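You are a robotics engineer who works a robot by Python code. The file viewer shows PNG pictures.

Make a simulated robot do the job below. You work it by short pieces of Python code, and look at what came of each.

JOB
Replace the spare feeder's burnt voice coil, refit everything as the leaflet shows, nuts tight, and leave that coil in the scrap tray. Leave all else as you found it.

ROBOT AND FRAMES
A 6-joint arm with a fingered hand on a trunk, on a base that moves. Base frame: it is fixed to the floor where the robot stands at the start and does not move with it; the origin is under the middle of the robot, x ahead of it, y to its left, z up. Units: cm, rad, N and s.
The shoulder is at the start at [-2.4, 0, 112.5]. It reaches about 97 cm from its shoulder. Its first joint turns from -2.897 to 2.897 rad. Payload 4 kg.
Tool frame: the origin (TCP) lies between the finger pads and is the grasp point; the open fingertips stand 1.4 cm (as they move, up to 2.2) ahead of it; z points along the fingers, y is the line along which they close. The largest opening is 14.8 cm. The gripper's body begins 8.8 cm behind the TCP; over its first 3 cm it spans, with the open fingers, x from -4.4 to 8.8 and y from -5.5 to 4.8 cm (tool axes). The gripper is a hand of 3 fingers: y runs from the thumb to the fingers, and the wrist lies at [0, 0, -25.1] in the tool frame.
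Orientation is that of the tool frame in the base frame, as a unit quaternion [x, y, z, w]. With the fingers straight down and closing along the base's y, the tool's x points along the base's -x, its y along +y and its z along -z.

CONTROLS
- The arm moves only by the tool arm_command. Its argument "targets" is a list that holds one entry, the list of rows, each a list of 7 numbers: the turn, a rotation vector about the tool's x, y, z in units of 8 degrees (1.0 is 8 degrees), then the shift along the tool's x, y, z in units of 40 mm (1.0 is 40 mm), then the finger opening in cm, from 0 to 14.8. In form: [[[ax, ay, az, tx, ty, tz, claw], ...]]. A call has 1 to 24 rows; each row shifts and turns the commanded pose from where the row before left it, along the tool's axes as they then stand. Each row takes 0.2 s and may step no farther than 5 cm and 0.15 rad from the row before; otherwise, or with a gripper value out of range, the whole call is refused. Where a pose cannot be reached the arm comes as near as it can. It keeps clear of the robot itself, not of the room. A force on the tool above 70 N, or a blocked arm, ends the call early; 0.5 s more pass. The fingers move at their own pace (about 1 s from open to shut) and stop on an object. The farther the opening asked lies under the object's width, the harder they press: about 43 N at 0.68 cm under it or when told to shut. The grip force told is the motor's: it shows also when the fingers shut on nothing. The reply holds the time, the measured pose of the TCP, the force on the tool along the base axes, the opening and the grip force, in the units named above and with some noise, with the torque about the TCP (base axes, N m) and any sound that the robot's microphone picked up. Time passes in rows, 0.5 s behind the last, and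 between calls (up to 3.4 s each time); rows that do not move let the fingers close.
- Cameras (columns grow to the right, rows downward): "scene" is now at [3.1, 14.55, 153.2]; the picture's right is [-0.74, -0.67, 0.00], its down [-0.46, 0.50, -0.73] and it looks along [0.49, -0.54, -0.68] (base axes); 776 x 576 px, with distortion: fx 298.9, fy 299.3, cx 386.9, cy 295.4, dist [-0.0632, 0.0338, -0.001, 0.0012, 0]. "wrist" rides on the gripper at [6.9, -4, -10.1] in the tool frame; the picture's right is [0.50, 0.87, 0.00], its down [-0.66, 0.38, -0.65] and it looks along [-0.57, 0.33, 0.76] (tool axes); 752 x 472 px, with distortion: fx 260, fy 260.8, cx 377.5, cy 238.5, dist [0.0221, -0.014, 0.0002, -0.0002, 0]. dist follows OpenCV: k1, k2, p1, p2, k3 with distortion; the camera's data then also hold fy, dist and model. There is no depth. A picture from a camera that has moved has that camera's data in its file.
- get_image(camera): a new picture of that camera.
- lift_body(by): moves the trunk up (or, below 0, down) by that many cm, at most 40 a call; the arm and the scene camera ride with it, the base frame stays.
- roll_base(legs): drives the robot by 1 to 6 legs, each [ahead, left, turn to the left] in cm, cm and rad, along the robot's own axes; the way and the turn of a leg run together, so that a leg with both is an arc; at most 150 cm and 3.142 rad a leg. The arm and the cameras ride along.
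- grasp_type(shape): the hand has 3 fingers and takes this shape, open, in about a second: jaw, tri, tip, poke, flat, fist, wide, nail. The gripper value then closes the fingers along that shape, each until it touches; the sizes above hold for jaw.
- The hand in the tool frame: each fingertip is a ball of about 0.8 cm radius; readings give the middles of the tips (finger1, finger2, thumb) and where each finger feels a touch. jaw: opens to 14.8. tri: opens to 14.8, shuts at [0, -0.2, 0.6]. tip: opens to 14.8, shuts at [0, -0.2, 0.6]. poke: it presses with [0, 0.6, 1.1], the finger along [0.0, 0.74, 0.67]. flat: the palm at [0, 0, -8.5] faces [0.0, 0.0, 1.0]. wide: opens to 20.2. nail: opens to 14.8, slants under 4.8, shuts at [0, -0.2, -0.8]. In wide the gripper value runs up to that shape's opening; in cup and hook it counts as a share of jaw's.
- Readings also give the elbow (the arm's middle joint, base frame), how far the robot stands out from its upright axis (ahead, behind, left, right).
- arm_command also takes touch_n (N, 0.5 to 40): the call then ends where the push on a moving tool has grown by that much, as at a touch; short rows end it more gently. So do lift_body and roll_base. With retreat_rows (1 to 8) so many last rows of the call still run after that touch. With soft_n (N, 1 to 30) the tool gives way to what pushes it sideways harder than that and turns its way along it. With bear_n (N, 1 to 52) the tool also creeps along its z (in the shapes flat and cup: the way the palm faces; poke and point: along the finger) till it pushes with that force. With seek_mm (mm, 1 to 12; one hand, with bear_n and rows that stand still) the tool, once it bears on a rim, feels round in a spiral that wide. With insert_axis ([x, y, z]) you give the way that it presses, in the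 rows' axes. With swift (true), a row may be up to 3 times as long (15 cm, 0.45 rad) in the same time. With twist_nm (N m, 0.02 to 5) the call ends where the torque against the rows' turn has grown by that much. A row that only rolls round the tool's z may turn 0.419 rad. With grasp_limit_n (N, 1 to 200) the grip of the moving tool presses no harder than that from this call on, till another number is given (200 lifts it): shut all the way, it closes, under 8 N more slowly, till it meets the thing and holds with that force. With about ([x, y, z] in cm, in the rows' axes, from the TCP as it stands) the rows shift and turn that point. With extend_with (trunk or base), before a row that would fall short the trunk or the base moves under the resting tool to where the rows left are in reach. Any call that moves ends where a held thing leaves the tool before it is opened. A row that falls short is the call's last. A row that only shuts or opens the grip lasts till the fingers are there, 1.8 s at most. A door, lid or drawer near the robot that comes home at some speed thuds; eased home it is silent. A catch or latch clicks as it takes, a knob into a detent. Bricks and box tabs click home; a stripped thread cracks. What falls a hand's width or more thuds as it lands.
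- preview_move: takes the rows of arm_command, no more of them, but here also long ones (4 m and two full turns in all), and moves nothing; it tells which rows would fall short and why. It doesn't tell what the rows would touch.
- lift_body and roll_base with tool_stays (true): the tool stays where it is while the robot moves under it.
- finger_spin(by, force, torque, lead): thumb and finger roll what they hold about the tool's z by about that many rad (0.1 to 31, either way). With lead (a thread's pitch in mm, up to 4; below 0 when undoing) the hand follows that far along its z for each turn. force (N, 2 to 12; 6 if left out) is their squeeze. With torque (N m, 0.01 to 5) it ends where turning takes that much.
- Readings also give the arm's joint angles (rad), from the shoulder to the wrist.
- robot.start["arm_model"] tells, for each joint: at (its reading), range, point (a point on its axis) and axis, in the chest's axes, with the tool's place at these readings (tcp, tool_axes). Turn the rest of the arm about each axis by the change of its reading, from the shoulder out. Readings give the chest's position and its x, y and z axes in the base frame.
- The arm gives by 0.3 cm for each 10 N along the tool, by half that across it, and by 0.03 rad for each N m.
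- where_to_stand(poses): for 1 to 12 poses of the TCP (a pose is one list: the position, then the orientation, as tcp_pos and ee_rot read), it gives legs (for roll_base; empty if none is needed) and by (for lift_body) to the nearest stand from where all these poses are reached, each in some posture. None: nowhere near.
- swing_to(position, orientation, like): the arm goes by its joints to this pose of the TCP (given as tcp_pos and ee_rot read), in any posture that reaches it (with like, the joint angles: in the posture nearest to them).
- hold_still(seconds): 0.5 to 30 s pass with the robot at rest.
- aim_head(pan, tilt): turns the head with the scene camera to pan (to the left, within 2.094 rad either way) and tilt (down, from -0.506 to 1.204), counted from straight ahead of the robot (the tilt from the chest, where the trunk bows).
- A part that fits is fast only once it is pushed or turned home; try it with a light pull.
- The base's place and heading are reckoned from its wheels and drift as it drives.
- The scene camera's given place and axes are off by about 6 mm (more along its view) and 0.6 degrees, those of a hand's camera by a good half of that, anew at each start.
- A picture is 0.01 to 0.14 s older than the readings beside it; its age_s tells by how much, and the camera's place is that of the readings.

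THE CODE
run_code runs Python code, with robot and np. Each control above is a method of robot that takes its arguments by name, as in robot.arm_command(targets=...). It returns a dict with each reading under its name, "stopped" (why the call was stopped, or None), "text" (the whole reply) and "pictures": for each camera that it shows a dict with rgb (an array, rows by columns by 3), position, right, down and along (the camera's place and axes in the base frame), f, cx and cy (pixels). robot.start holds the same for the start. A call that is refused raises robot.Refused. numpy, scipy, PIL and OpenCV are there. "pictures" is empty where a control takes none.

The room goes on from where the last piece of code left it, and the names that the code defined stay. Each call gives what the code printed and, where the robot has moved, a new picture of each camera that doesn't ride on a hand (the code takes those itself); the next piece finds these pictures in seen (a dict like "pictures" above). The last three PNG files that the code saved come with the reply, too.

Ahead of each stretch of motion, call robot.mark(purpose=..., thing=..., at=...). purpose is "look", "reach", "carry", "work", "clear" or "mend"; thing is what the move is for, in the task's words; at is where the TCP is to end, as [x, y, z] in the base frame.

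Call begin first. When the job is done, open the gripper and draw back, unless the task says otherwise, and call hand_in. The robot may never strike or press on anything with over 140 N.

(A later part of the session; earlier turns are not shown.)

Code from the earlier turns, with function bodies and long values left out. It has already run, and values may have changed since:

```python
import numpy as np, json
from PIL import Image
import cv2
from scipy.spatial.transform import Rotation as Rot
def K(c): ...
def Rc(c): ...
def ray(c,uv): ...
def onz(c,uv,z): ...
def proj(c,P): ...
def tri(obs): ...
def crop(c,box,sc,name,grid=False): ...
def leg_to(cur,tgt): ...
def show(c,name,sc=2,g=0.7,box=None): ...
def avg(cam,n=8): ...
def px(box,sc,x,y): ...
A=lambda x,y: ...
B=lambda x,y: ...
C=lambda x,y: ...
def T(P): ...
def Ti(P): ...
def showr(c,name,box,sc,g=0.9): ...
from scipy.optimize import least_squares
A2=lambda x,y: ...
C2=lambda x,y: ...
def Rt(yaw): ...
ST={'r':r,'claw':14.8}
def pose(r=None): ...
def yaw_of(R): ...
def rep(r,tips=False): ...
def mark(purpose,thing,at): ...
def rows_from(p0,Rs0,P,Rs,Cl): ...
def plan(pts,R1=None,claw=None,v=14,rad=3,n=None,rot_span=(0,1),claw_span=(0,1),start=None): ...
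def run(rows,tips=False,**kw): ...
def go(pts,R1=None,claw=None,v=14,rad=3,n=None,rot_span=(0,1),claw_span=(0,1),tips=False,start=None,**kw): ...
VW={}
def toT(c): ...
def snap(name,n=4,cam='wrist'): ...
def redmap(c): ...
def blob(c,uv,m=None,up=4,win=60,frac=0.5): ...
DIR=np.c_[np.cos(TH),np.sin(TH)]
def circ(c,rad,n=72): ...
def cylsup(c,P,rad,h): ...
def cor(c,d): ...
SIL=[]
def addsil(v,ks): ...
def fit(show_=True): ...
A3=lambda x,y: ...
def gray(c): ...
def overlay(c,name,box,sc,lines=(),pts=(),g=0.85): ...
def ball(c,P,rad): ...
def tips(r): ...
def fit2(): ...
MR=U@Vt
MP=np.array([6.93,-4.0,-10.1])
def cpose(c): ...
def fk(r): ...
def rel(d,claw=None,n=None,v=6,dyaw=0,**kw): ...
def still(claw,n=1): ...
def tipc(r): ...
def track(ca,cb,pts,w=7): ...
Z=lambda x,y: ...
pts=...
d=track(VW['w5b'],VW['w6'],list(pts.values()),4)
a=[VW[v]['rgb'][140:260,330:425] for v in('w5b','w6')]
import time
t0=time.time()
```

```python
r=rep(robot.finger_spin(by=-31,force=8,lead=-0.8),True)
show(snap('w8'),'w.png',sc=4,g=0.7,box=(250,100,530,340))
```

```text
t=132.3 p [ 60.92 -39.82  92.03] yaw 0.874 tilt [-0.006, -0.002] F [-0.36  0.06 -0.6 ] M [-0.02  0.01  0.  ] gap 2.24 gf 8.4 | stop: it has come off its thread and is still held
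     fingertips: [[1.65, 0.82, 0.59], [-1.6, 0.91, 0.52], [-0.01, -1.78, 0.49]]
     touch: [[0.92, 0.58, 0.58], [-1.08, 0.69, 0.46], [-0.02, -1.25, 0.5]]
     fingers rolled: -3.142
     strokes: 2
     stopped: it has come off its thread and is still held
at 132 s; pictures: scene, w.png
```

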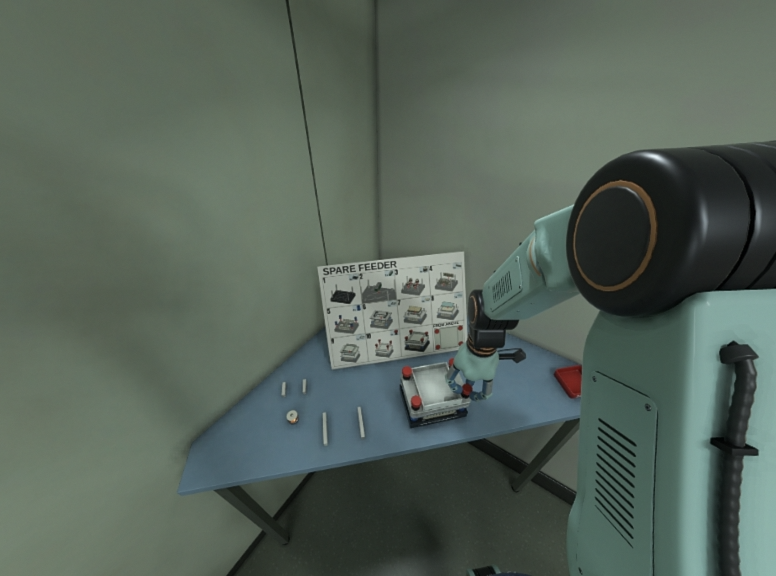

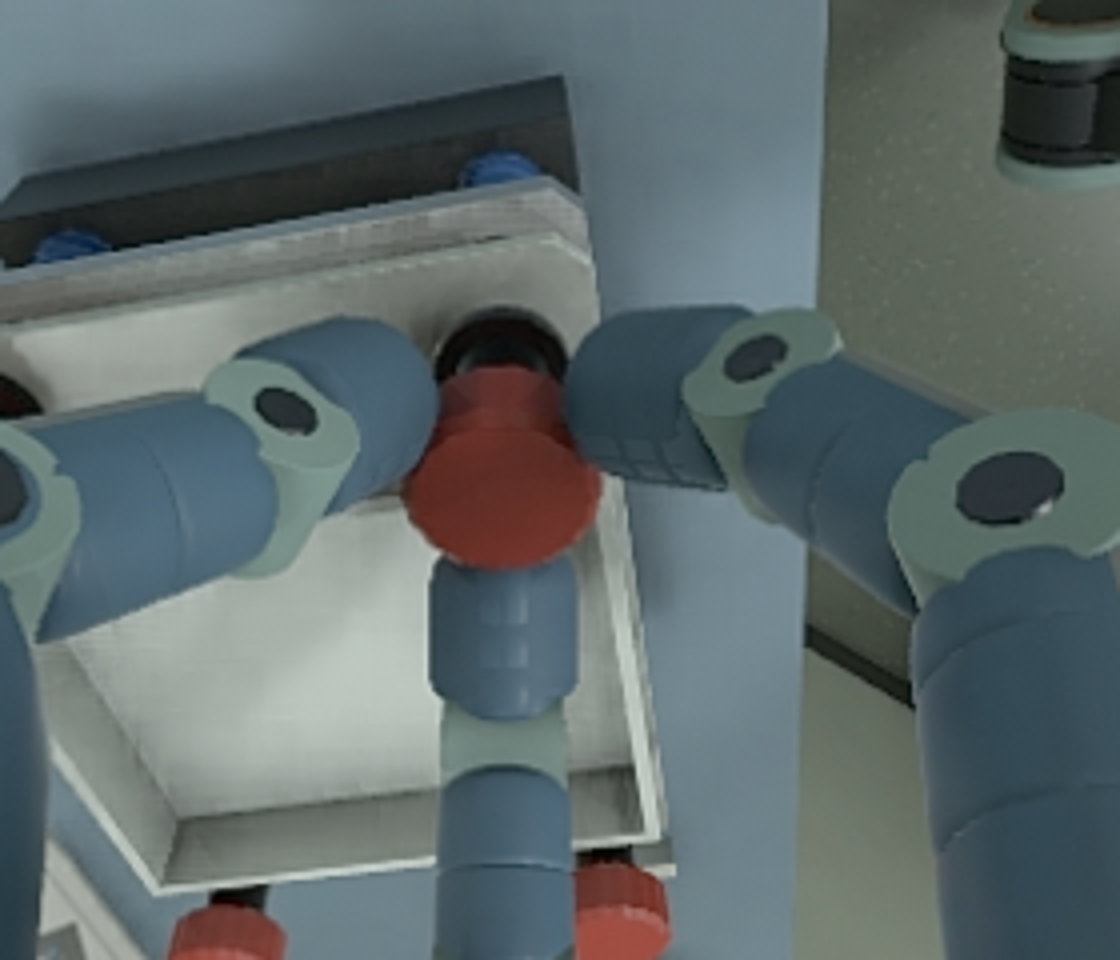

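```python
PARK={'FR':[74.5,-49.5],'BR':[74.5,-54],'FL':[74.5,-58.5],'BL':[74.5,-63]}
p,R=pose(); ST['claw']=0.0
mark('carry','front right nut',PARK['FR']+[83.9])
go([[p[0],p[1],95.0]],None,0,v=5,grasp_limit_n=8,tips=True)
show(snap('w9'),'w.png',sc=4,g=0.7,box=(250,60,530,340))
```

```text
t=133.6 p [ 60.79 -39.76  94.87] yaw 0.874 tilt [-0.006, -0.002] F [-0.81 -0.15  0.5 ] M [ 0.02 -0.01  0.  ] gap 2.24 gf 7.7 | stop: None
     fingertips: [[1.65, 0.82, 0.59], [-1.6, 0.91, 0.52], [-0.01, -1.78, 0.49]]
     touch: [[1.04, 0.59, 0.57], [-1.12, 0.69, 0.51], [-0.08, -1.26, 0.54]]
     joints allow a turn about the tool's z of: [5.585, -0.349]
at 134 s; pictures: scene, w.png
```

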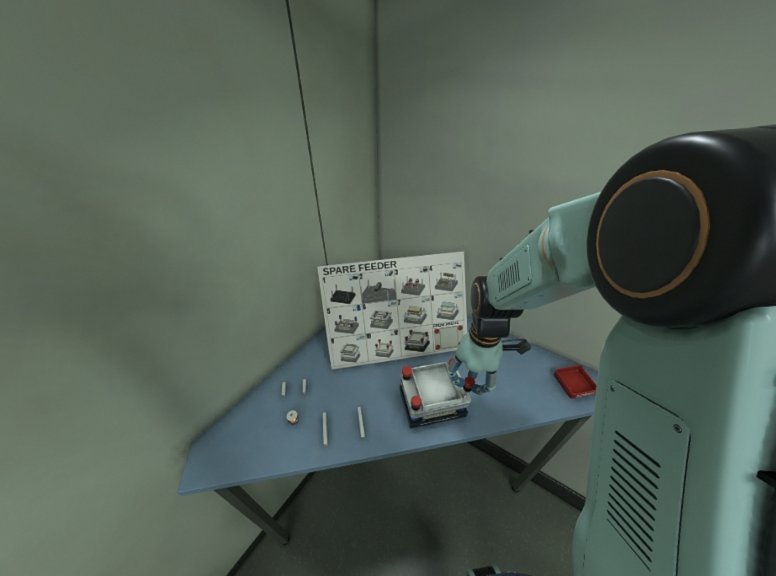

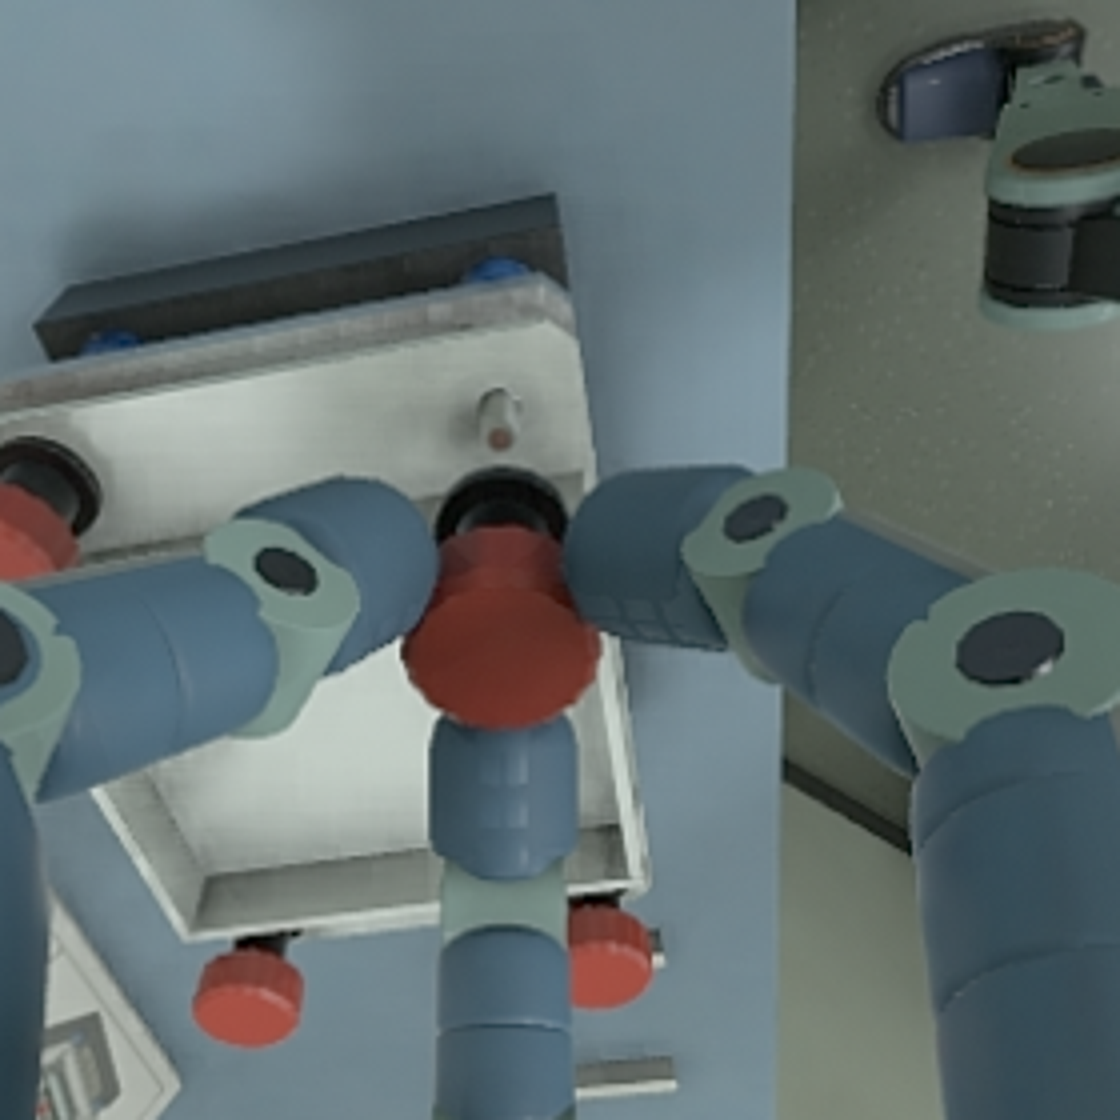

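```python
x,y=PARK['FR']
go([[63,-46,95.5],[x,y,92],[x,y,85.2]],0,0,v=13,rad=4,rot_span=(0,0.8))
snap('w10')
r=rel([0,0,-2.2],n=11,touch_n=2,tips=True)
show(snap('w11'),'w.png',sc=2,g=0.7)
```

```text
t=136.6 p [ 74.64 -49.59  85.34] yaw 0.001 tilt [0.001, -0.004] F [-0.64 -0.52  0.  ] M [-0.    0.01  0.02] gap 2.24 gf 7.4 | stop: None
     touch: [[1.02, 0.59, 0.53], [-1.12, 0.74, 0.5], [0.01, -1.19, 0.57]]
     joints allow a turn about the tool's z of: [4.887, -1.047]
t=139.4 p [ 74.66 -49.51  83.16] yaw 0.001 tilt [0.001, -0.004] F [-0.73 -0.56  0.1 ] M [-0.03  0.01 -0.01] gap 2.24 gf 7.7 | stop: stopped in row 11: the force on the tool changed by as much as was asked; the commanded pose now lies on the row's line, as far along as the tool got
     fingertips: [[1.51, 0.86, 0.66], [-1.6, 0.91, 0.52], [-0.01, -1.78, 0.49]]
     touch: [[1.02, 0.62, 0.59], [-1.06, 0.67, 0.58], [0.07, -1.19, 0.53]]
     joints allow a turn about the tool's z of: [4.887, -1.047]
     stopped in row 11: the force on the tool changed by as much as was asked; the commanded pose now lies on the row's line, as far along as the tool got
at 139 s; pictures: scene, w.png
```

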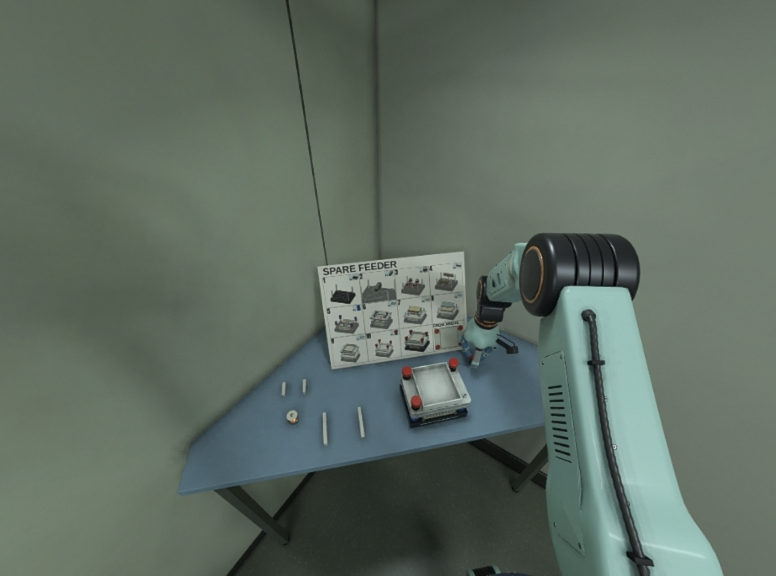

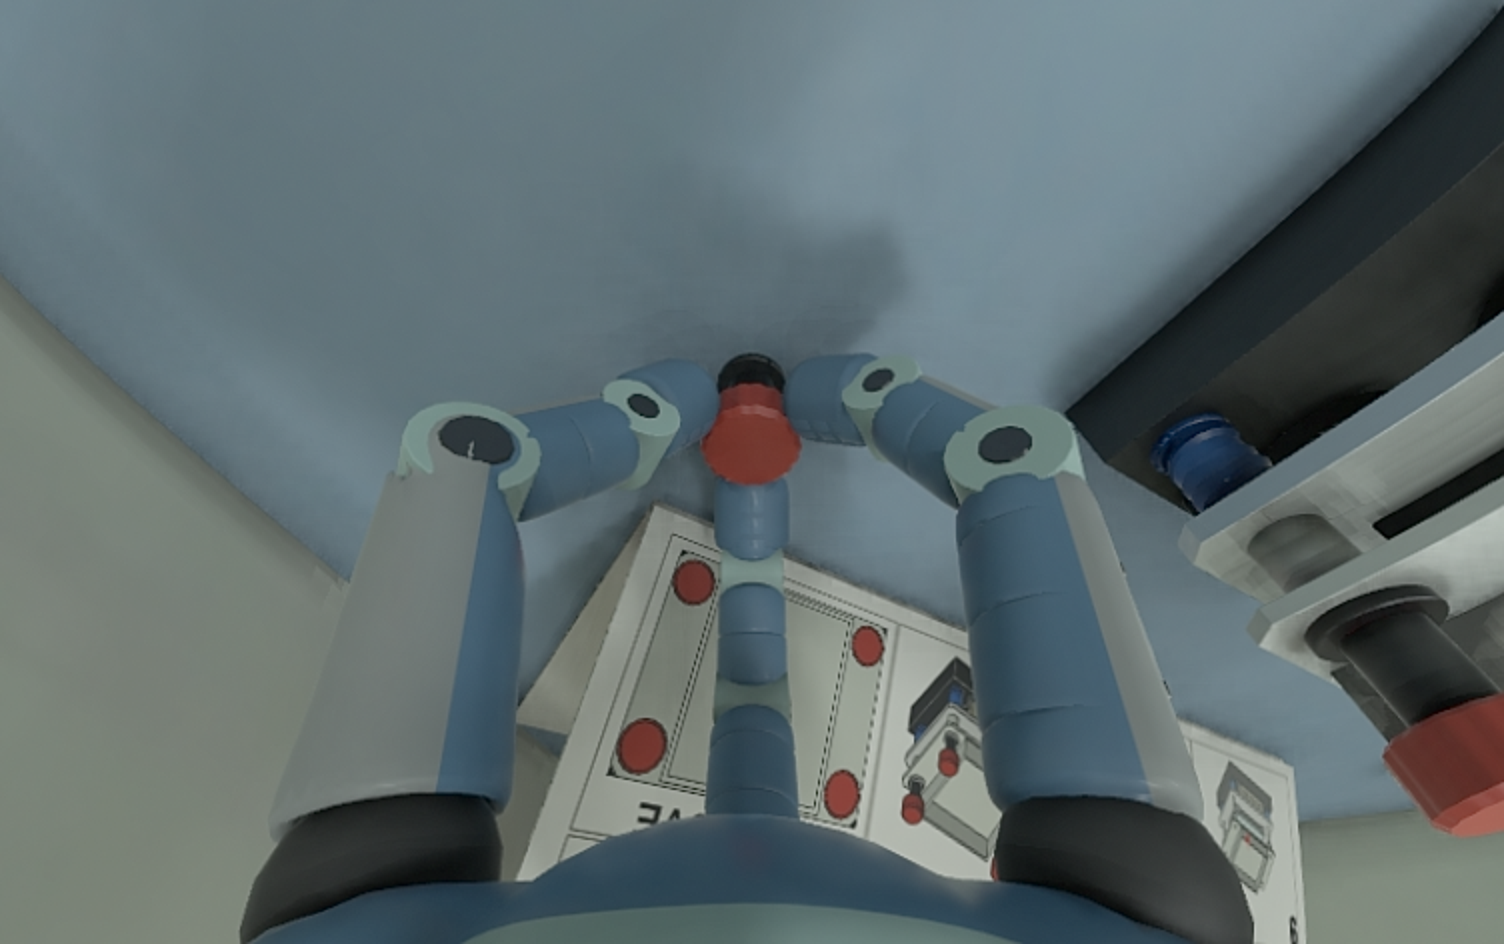

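```python
p,R=pose(); PK={'FR':p.copy()}
mark('clear','front right nut',[p[0],p[1],86])
run(still(4.4,1),tips=True)
snap('w12')
mark('reach','back right nut',[69.45,-39.9,91.2])
go([[p[0],p[1],94.5],[69.45,-39.9,95.5],[69.45,-39.9,93.4]],0,4.4,v=13,rad=4,tips=True)
show(snap('w13'),'w.png',sc=2,g=0.7)
```

```text
t=140.4 p [ 74.66 -49.51  83.13] yaw 0.001 tilt [0.001, -0.004] F [ 0.41  0.08 -0.1 ] M [-0.01  0.    0.  ] gap 4.54 gf 0.0 | stop: None
     mean force: [-0.23, -0.15, 0.38]
     fingertips: [[2.56, 1.49, 0.57], [-2.51, 1.49, 0.45], [0.08, -2.99, 0.44]]
     joints allow a turn about the tool's z of: [4.887, -1.047]
t=142.9 p [ 69.4  -40.12  93.52] yaw 0.003 tilt [0.003, 0.005] F [-0.14 -0.17 -0.8 ] M [ 0.02  0.01 -0.04] gap 4.57 gf 0.1 | stop: None
     fingertips: [[2.56, 1.49, 0.57], [-2.51, 1.49, 0.45], [0.08, -2.99, 0.44]]
     joints allow a turn about the tool's z of: [4.712, -1.222]
at 143 s; pictures: scene, w.png
```

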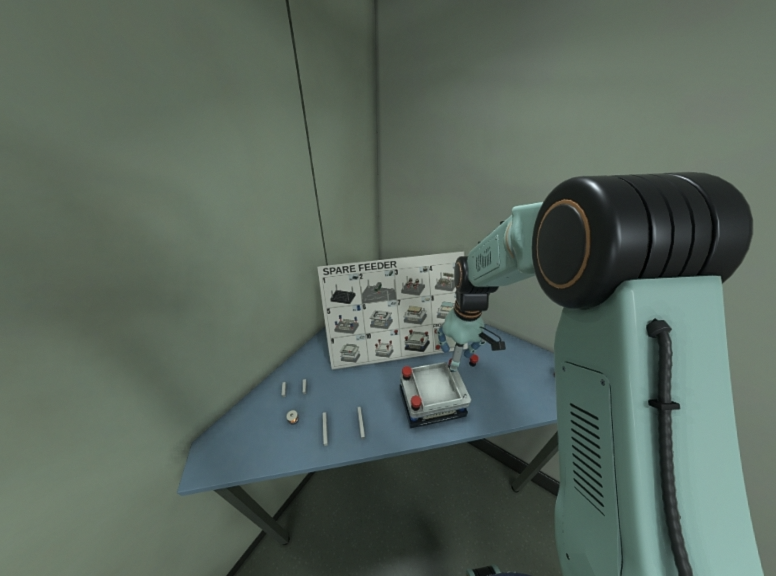

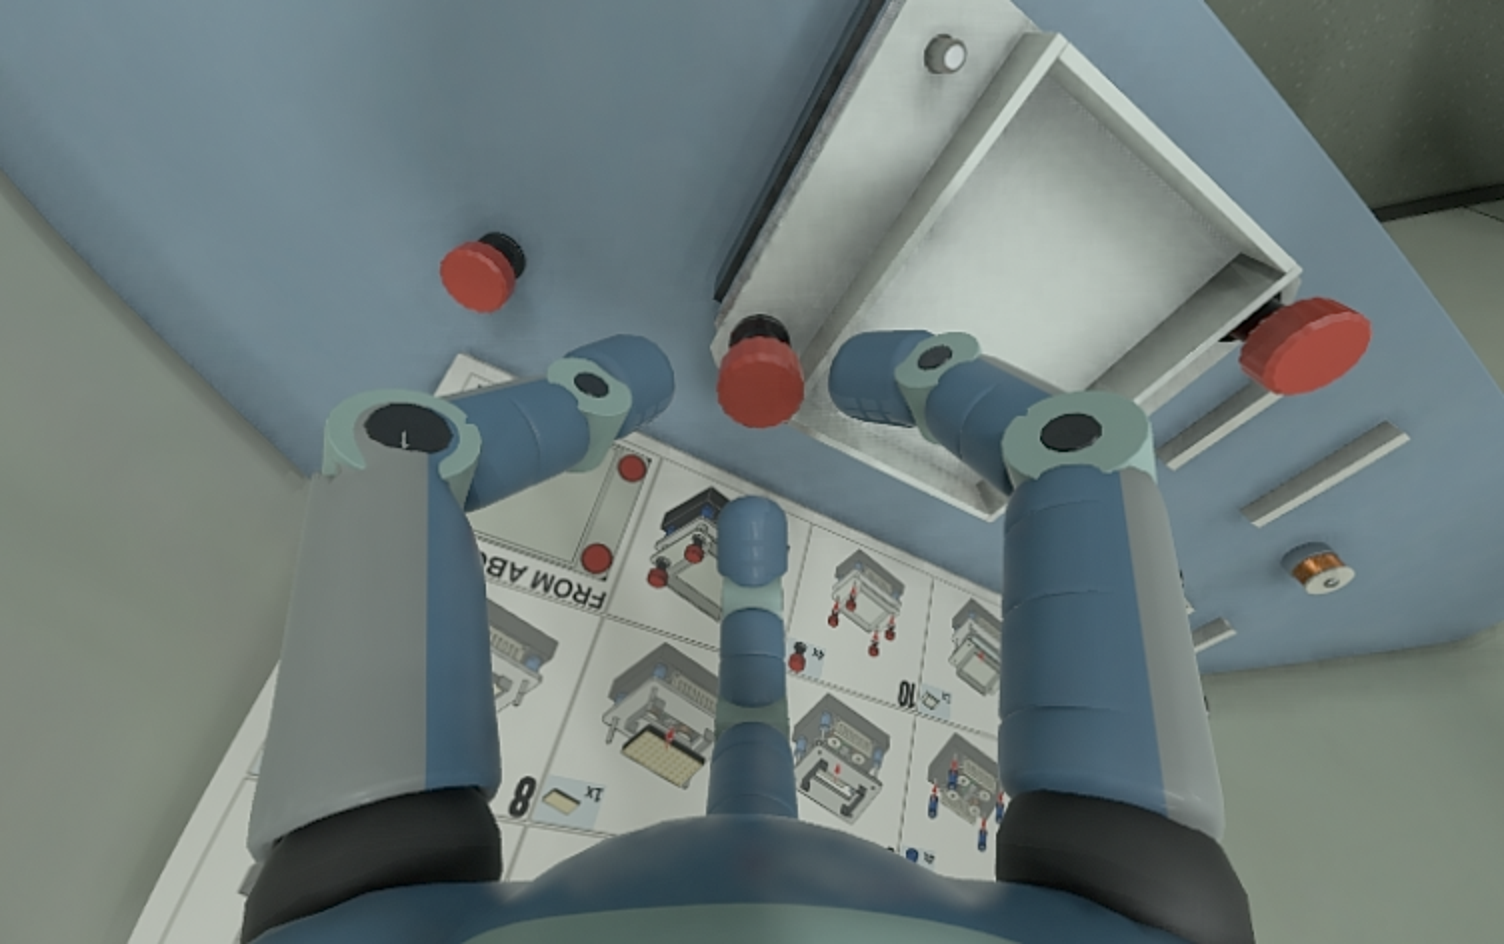

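```python
show(VW['w13'],'a.png',sc=4,g=0.8,box=(340,0,700,280))
show(VW['w9'],'b.png',sc=6,g=0.8,box=(240,90,440,320))
show(VW['w10'],'c.png',sc=4,g=0.8,box=(480,60,752,440))
```

```text
at 143 s; pictures: a.png, b.png, c.png
```

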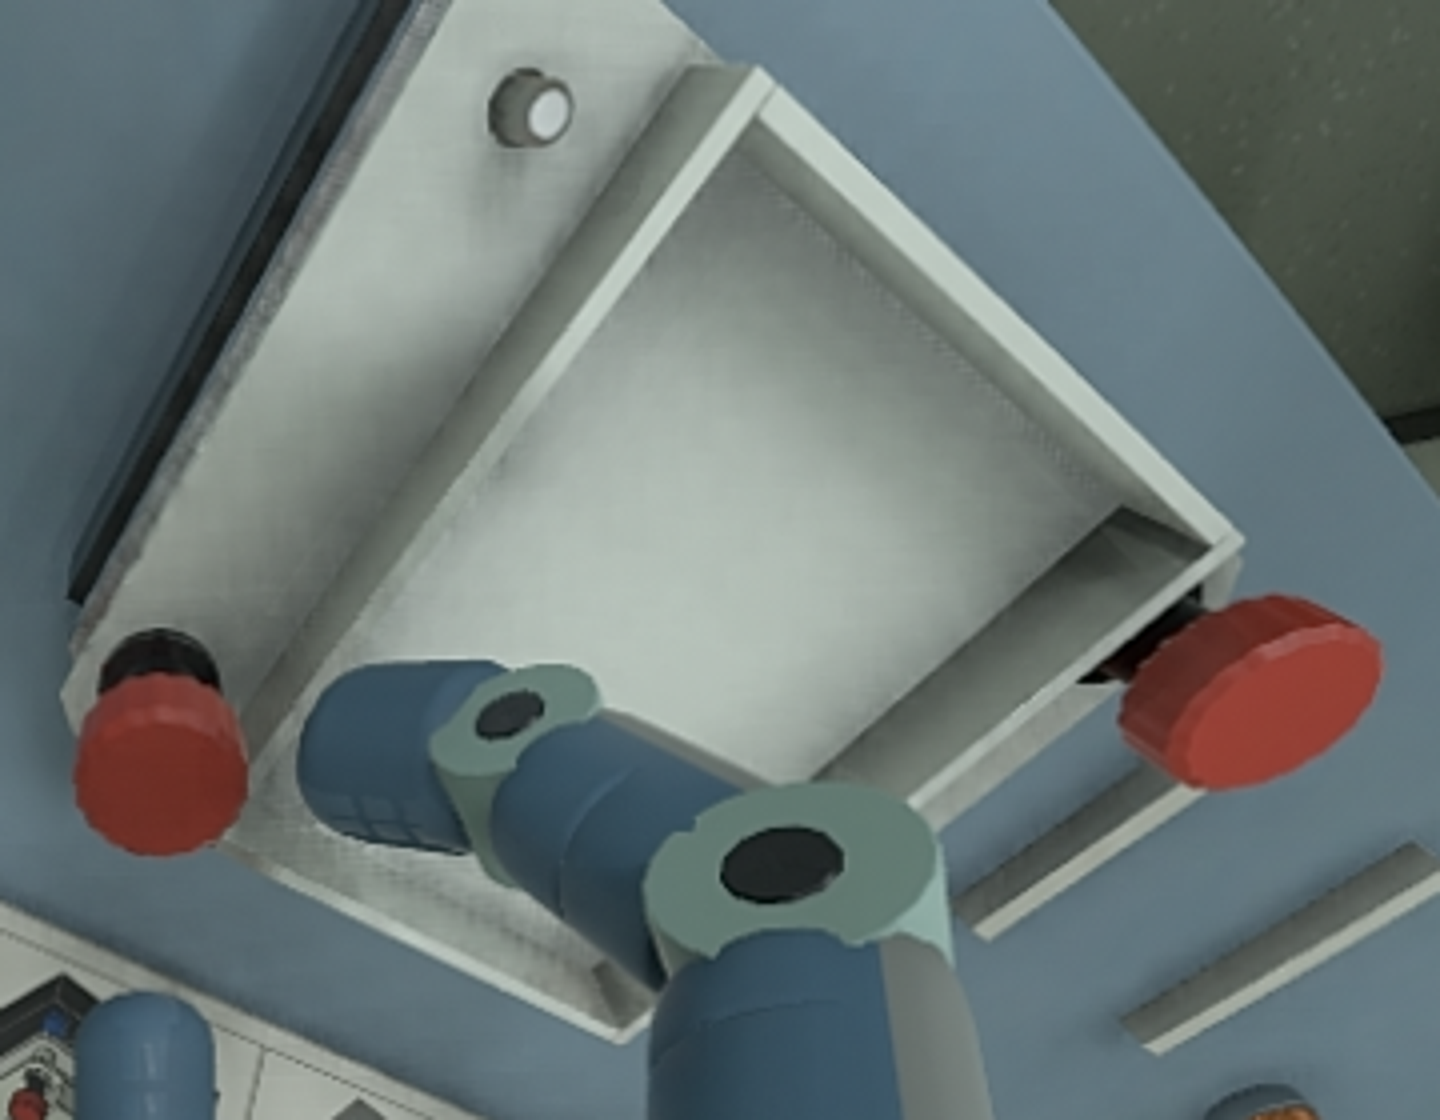

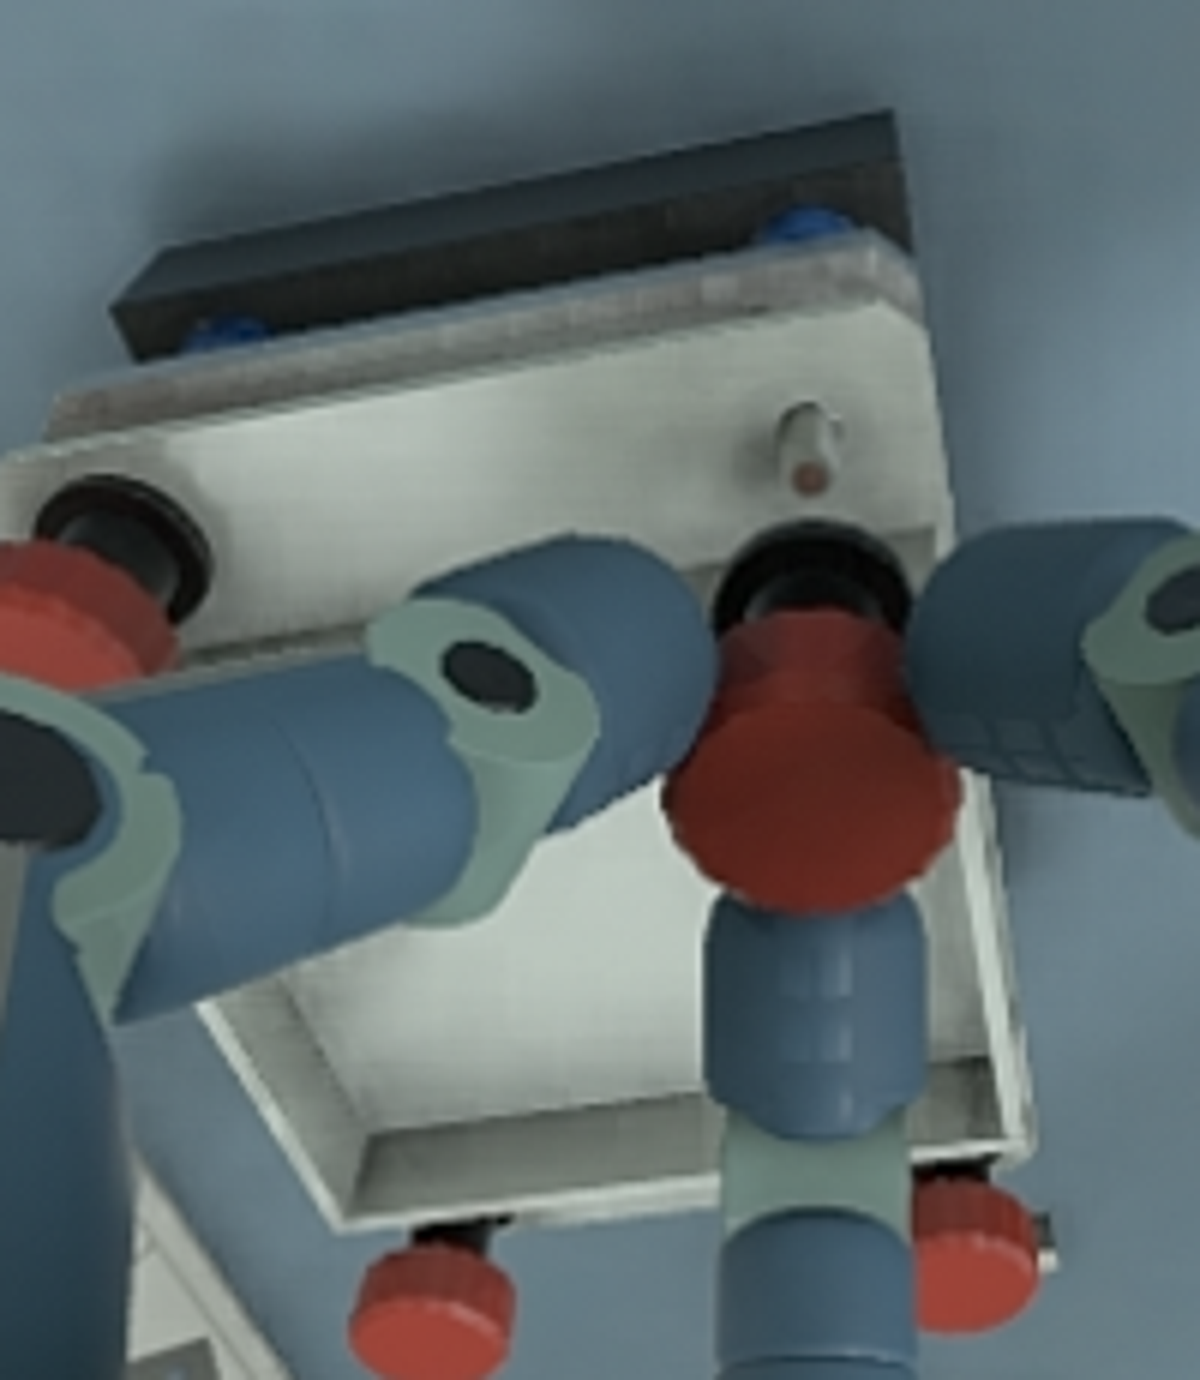

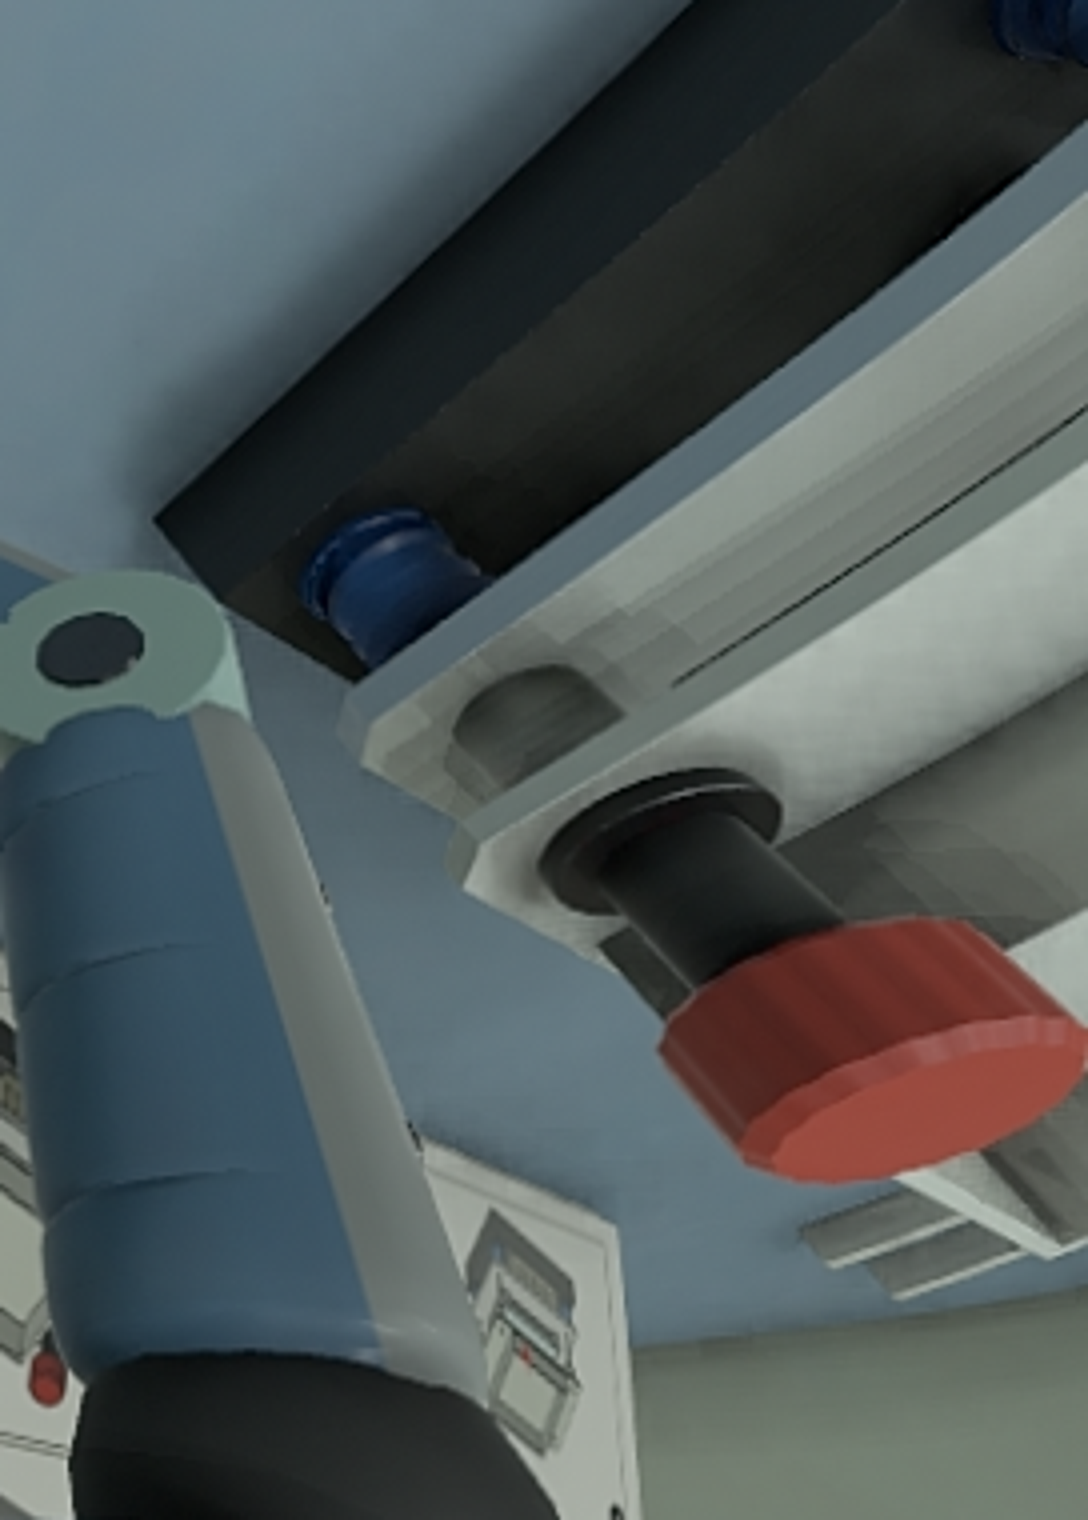

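```python
B9=lambda x,y:px((240,90),6,x,y); B10=lambda x,y:px((480,60),4,x,y); B13=lambda x,y:px((340,0),4,x,y)
SG={'FR':(-1,-1),'BR':(1,-1),'FL':(-1,1),'BL':(1,1)}
OBS=[('w2','w','FL',A2(1184,708)),('w2','w','BL',A2(768,1263)),('w2','w','BR',A2(245,1020)),('w2','b0','FR',A2(450,70)),('w2','b0','FL',A2(1232,620)),
('w3','w','BL',A3(770,1347)),('w3','w','BR',A3(218,1118)),('w3','b0','FR',A3(432,58)),('w3','b0','BR',A3(97,783)),
('w4b','b0','FR',Z(612,50)),('w4b','b0','BR',Z(333,610)),('w4b','w','BL',Z(880,1078)),('w5','b0','FR',Z(610,88)),('w5','w','BL',Z(900,1183)),
('w7','b0','FR',Z(707,103)),('w7','b0','BR',Z(22,235)),('w7','w','BL',Z(192,1148)),('w7','w','FL',Z(835,1075)),
('w9','b0','FR',B9(893,108)),('w9','b0','BR',B9(162,250)),('w9','b1','BR',B9(107,308)),('w9','w','BL',B9(340,1233)),('w9','s','FR',B9(809,478)),
('w10','b0','BR',B10(153,518)),('w10','w','BL',B10(1053,1260)),
('w13','w','FR',B13(757,65)),('w13','w','FL',B13(1246,538)),('w13','w','BL',B13(620,1043)),('w13','s','FR',B13(549,113)),('w13','b0','BR',B13(66,597))]
addsil('w5',['BR']); addsil('w9',['BL']); addsil('w13',['BR','FL'])
PN=['cx','cy','yaw','sa','sb','zn','rn','hn','wa','wb','zw','ba','bb','zt','zb','zs','bias']
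G=dict(zip(PN,[65,-33.7,0,4.2,6.2,91,1.2,.95,5.4,4.8,89.4,5.7,7.7,79.6,81.3,88.6,0]))
def fp(g,a,b,z): 
    c,s=np.cos(g['yaw']),np.sin(g['yaw']); return np.array([g['cx']+c*a-s*b,g['cy']+s*a+c*b,z])
def mp(g,kind,k):
    sa,sb=SG[k]
    a,b,z={'w':('wa','wb','zw'),'b0':('ba','bb','zt'),'b1':('ba','bb','zb'),'s':('sa','sb','zs'),'n':('sa','sb','zn')}[kind]
    return fp(g,sa*g[a],sb*g[b],g[z])
def tpose(c):   # mean of the camera's and the TCP's readings
    p1,R1=pose(c['r']); p2,R2=cpose(c); return (p1+p2)/2,R2@Rot.from_rotvec(Rot.from_matrix(R2.T@R1).as_rotvec()/2).as_matrix()
def camat(c,p,R,he):
    c2=dict(c); Q=R@MR@Rot.from_rotvec(he[:3]).as_matrix(); c2['position']=p+R@(MP+he[3:]); c2['right'],c2['down'],c2['along']=Q.T; return c2
GRIP=[('w5','FR',(-0.115,0.03))]
def BA():
    vs=sorted({o[0] for o in OBS}|{s[0] for s in SIL}); base={v:tpose(VW[v]) for v in vs}; n=len(PN)
    def unpack(x):
        g=dict(zip(PN,x[:n])); he=x[n:n+6]; ps={}
        for i,v in enumerate(vs):
            e=x[n+6+6*i:n+12+6*i]; ps[v]=(base[v][0]+e[3:],Rot.from_rotvec(e[:3]).as_matrix()@base[v][1])
        return g,he,ps
    def f(x):
        g,he,ps=unpack(x); cc={v:camat(VW[v],*ps[v],he) for v in vs}; o=[]
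        for v,kind,k,uv in OBS: o.append((proj(cc[v],mp(g,kind,k))[0]-uv)/0.4)
        for v,k,s in SIL: o.append((cylsup(cc[v],mp(g,'n',k),g['rn'],g['hn'])+g['bias']-s)/1.0)
        for v,k,t in GRIP: o.append(((ps[v][1].T@(mp(g,'n',k)-ps[v][0]))[:2]-t)/0.04)
        o.append(he/np.array([.005]*3+[.25]*3)); o.append((x[n+6:].reshape(-1,6)/np.array([.002]*3+[.06]*3)).ravel())
        return np.concatenate(o)
    s=least_squares(f,np.r_[[G[k] for k in PN],np.zeros(6+6*len(vs))],loss='soft_l1',f_scale=1.5,x_scale='jac')
    g,he,ps=unpack(s.x); sd=np.sqrt(np.diag(np.linalg.inv(s.jac.T@s.jac)))
    print({k:round(float(v),3) for k,v in g.items()}); print('sd',sd[:n+6].round(3).tolist()); print('he',np.degrees(he[:3]),he[3:],'rms',np.sqrt(np.mean(s.fun[:2*len(OBS)]**2))*.4)
    for i,v in enumerate(vs): print(v,ps[v][0],'read-true',pose(VW[v]['r'])[0]-ps[v][0],'cam-true',cpose(VW[v])[0]-ps[v][0],'fk-true',fk(VW[v]['r'])[0]-ps[v][0])
    return g,he,ps
G,HE,PS=BA()
for k in SG: print(k,mp(G,'n',k))
```

```text
{'cx': 65.086, 'cy': -33.717, 'yaw': -0.002, 'sa': 4.191, 'sb': 6.196, 'zn': 90.883, 'rn': 1.231, 'hn': 0.962, 'wa': 5.467, 'wb': 4.749, 'zw': 89.522, 'ba': 5.701, 'bb': 7.58, 'zt': 80.512, 'zb': 82.757, 'zs': 88.993, 'bias': -0.615}
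sd [0.059, 0.054, 0.004, 0.017, 0.024, 0.258, 0.017, 0.034, 0.022, 0.022, 0.259, 0.027, 0.039, 0.278, 0.283, 0.266, 0.219, 0.002, 0.003, 0.003, 0.059, 0.054, 0.25]
he [ 0.35 -0.22  0.21] [-0.19  0.22  0.  ] rms 2.385759041831169
w10 [ 74.6  -49.5   85.24] read-true [ 0.04 -0.09  0.1 ] cam-true [-0.01 -0.08  0.08] fk-true [ 0.07 -0.17 -0.03]
w13 [ 69.37 -40.08  93.49] read-true [ 0.03 -0.04  0.03] cam-true [-0.    0.02 -0.05] fk-true [ 0.07 -0.04 -0.02]
w2 [ 61.79 -35.69 104.71] read-true [-0.04 -0.01  0.05] cam-true [-0.04 -0.09 -0.05] fk-true [ 0.   -0.21 -0.01]
w3 [ 61.26 -39.58  98.49] read-true [ 0.03 -0.03  0.04] cam-true [-0.01  0.07 -0.12] fk-true [ 0.11 -0.15 -0.02]
w4b [ 60.8  -39.95  93.36] read-true [ 0.05 -0.11 -0.04] cam-true [-0.08  0.07  0.02] fk-true [ 0.1  -0.09 -0.  ]
w5 [ 60.8  -39.95  91.18] read-true [ 0.02 -0.03 -0.01] cam-true [-0.03  0.1   0.06] fk-true [ 0.03 -0.09 -0.06]
w7 [ 60.89 -39.84  91.42] read-true [0.1  0.08 0.01] cam-true [-0.04  0.09 -0.01] fk-true [ 0.09 -0.04 -0.05]
w9 [ 60.78 -39.82  94.92] read-true [ 0.01  0.06 -0.05] cam-true [-0.02 -0.03 -0.01] fk-true [ 0.1  -0.14 -0.06]
FR [ 60.88 -39.9   90.88]
BR [ 69.26 -39.92  90.88]
FL [ 60.91 -27.51  90.88]
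BL [ 69.29 -27.53  90.88]
at 143 s; pictures: none, as the robot has not moved
```

```python
def cam(v):
    c=VW[v]; return camat(c,*(PS[v] if v in PS else tpose(c)),HE)
for v,kind,k,uv in OBS:
    e=proj(cam(v),mp(G,kind,k))[0]-uv
    if np.abs(e).max()>0.8: print(v,kind,k,e)
def rect(g,a,b,z): return [fp(g,sa*a,sb*b,z) for sa,sb in[(-1,-1),(1,-1),(1,1),(-1,1),(-1,-1)]]
def model(g): return [rect(g,g['wa'],g['wb'],g['zw']),rect(g,g['ba'],g['bb'],g['zt']),rect(g,g['ba'],g['bb'],g['zb'])]+[circ(mp(g,'n',k),g['rn']) for k in SG]
overlay(cam('w10'),'a.png',(480,0,752,440),3,model(G))
overlay(cam('w2'),'b.png',(280,40,480,240),6,model(G))
```

```text
w2 b0 FR [-0.93  0.11]
w2 b0 FL [-2.54 -4.35]
w3 w BR [-1.24 -0.  ]
w3 b0 BR [ 1.8  -8.82]
w4b b0 FR [-0.88 -0.18]
w4b b0 BR [  2.48 -10.98]
w4b w BL [0.11 2.08]
w5 w BL [-0.25  2.89]
w7 b0 FR [ 1.03 -0.05]
w7 b0 BR [-1.19  0.31]
w9 b0 FR [0.86 0.23]
w9 b0 BR [-0.88  0.5 ]
w13 b0 BR [ 0.52 -9.16]
at 143 s; pictures: a.png, b.png
```

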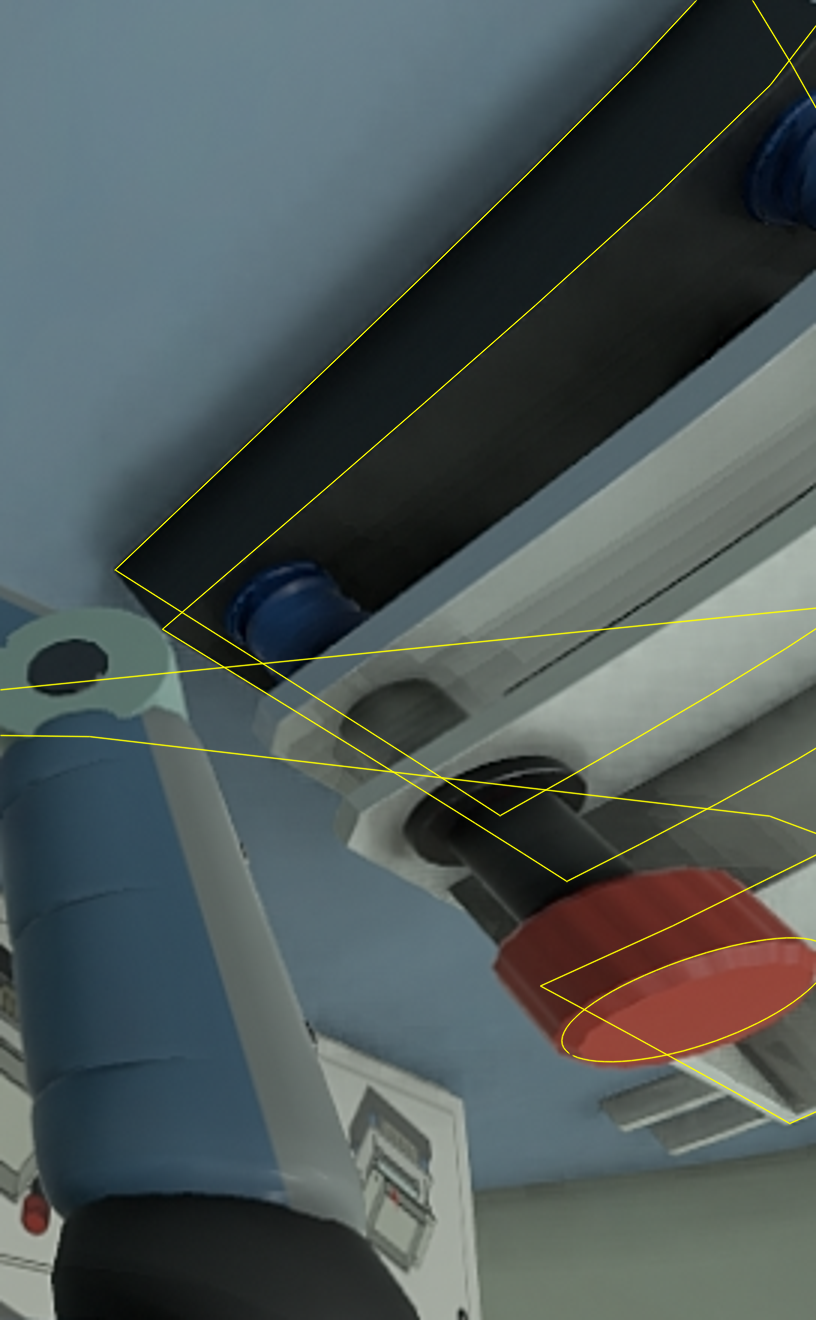

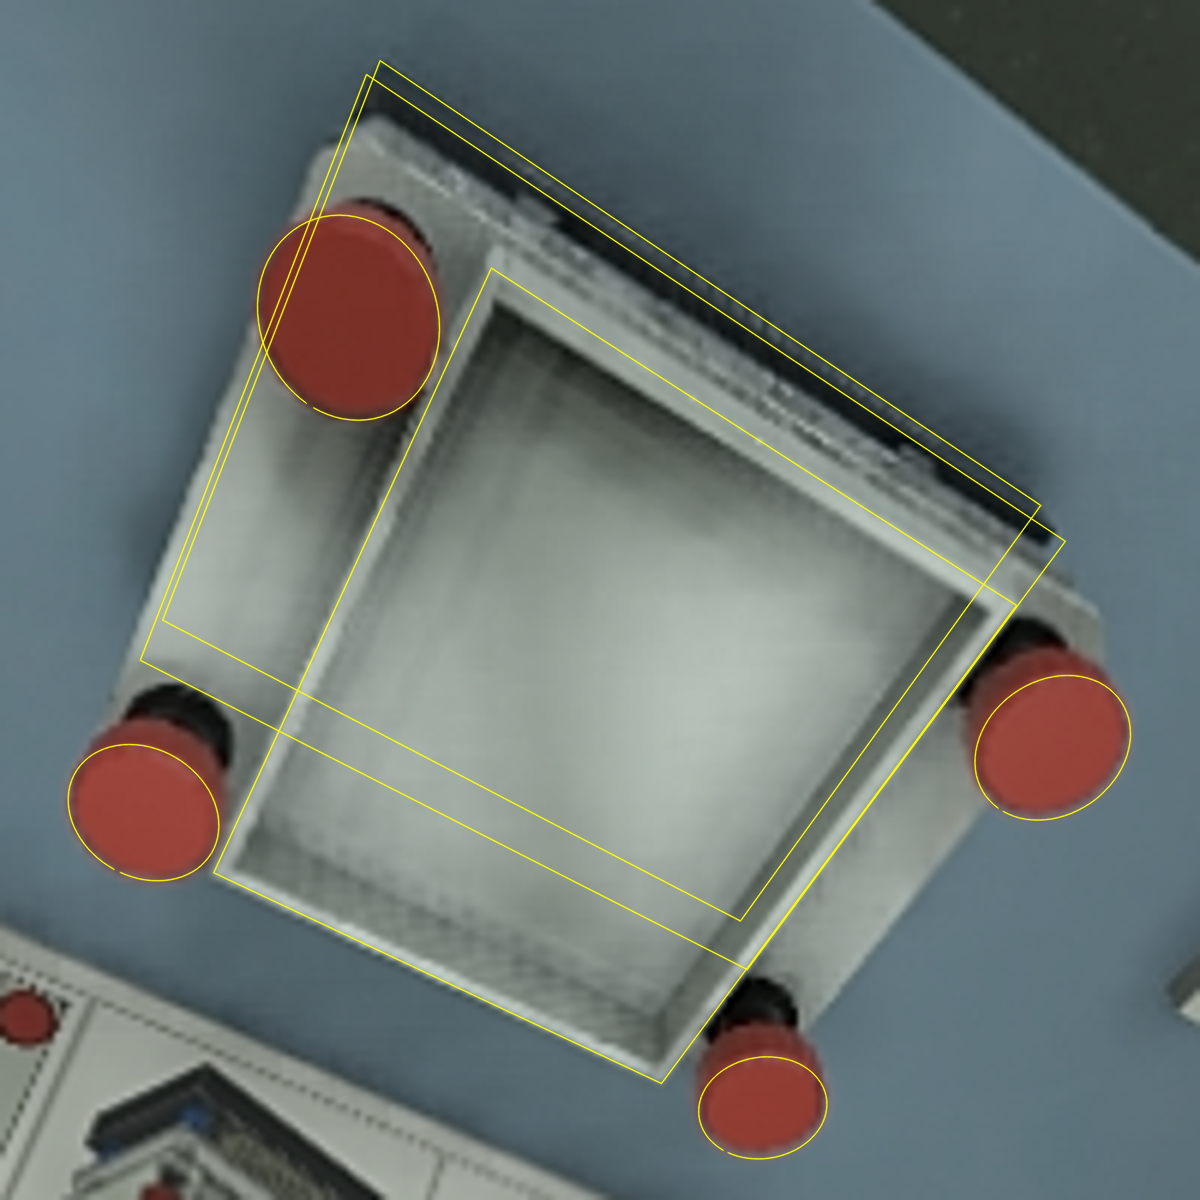

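```python
O2=[]
for v,kind,k,uv in OBS:
    if (v,kind,k) in [('w2','b0','FL'),('w3','b0','BR'),('w4b','b0','BR'),('w13','b0','BR')]: kind='b1'
    if (v,kind,k) in [('w4b','w','BL'),('w5','w','BL')]: continue
    O2.append((v,kind,k,uv))
OBS=O2; G,HE,PS=BA()
for k in SG: print(k,mp(G,'n',k))
def nutfit(v,P,z=None):
    c=camat(VW[v],*tpose(VW[v]),HE); s=(blob(c,proj(c,P)[0])@DIR.T).max(0)
    f=lambda x:cylsup(c,[x[0],x[1],x[2] if z is None else z],G['rn'],G['hn'])+G['bias']-s
    q=least_squares(f,np.array(P,float),loss='soft_l1',f_scale=0.5); return q.x,np.sqrt(np.mean(q.fun**2))
print('parked',nutfit('w13',[74.66,-49.5,82.9]),nutfit('w12',[74.66,-49.5,82.9]),tpose(VW['w12'])[0])
print('BR',nutfit('w13',mp(G,'n','BR'),G['zn']),tpose(VW['w13'])[0])
```

```text
{'cx': 65.05, 'cy': -33.7, 'yaw': 0.002, 'sa': 4.188, 'sb': 6.189, 'zn': 90.947, 'rn': 1.227, 'hn': 0.967, 'wa': 5.458, 'wb': 4.749, 'zw': 89.605, 'ba': 5.674, 'bb': 7.469, 'zt': 80.268, 'zb': 82.599, 'zs': 89.041, 'bias': -0.6}
sd [0.055, 0.052, 0.004, 0.016, 0.023, 0.257, 0.017, 0.034, 0.022, 0.022, 0.258, 0.022, 0.03, 0.27, 0.27, 0.264, 0.219, 0.002, 0.003, 0.003, 0.055, 0.05, 0.25]
he [0.15 0.01 0.12] [-0.16  0.16  0.  ] rms 0.3118111487491668
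w10 [ 74.58 -49.57  85.23] read-true [ 0.06 -0.02  0.11] cam-true [ 0.   -0.01  0.09] fk-true [ 0.09 -0.1  -0.03]
w13 [ 69.38 -40.04  93.52] read-true [ 0.02 -0.08  0.  ] cam-true [-0.01 -0.02 -0.08] fk-true [ 0.07 -0.08 -0.05]
w2 [ 61.78 -35.73 104.7 ] read-true [-0.02  0.04  0.06] cam-true [-0.03 -0.05 -0.05] fk-true [ 0.02 -0.16 -0.  ]
w3 [ 61.26 -39.58  98.5 ] read-true [ 0.03 -0.02  0.03] cam-true [-0.01  0.08 -0.12] fk-true [ 0.1  -0.14 -0.02]
w4b [ 60.83 -39.94  93.35] read-true [ 0.02 -0.12 -0.03] cam-true [-0.11  0.06  0.02] fk-true [ 0.07 -0.1   0.  ]
w5 [ 60.78 -39.94  91.2 ] read-true [ 0.03 -0.04 -0.03] cam-true [-0.02  0.09  0.04] fk-true [ 0.04 -0.1  -0.09]
w7 [ 60.89 -39.82  91.42] read-true [0.11 0.06 0.01] cam-true [-0.04  0.07 -0.  ] fk-true [ 0.1  -0.06 -0.04]
w9 [ 60.79 -39.8   94.89] read-true [-0.    0.04 -0.02] cam-true [-0.03 -0.05  0.02] fk-true [ 0.09 -0.16 -0.03]
FR [ 60.88 -39.9   90.95]
BR [ 69.25 -39.88  90.95]
FL [ 60.85 -27.52  90.95]
BL [ 69.22 -27.5   90.95]
parked (array([ 74.65, -49.61,  83.14]), np.float64(0.36845750568700747)) (array([ 74.6 , -49.63,  83.17]), np.float64(0.47324295957789897)) [ 74.61 -49.54  83.16]
BR (array([ 69.22, -39.95,  90.95]), np.float64(0.27434569310558893)) [ 69.39 -40.09  93.48]
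at 143 s; pictures: none, as the robot has not moved
```

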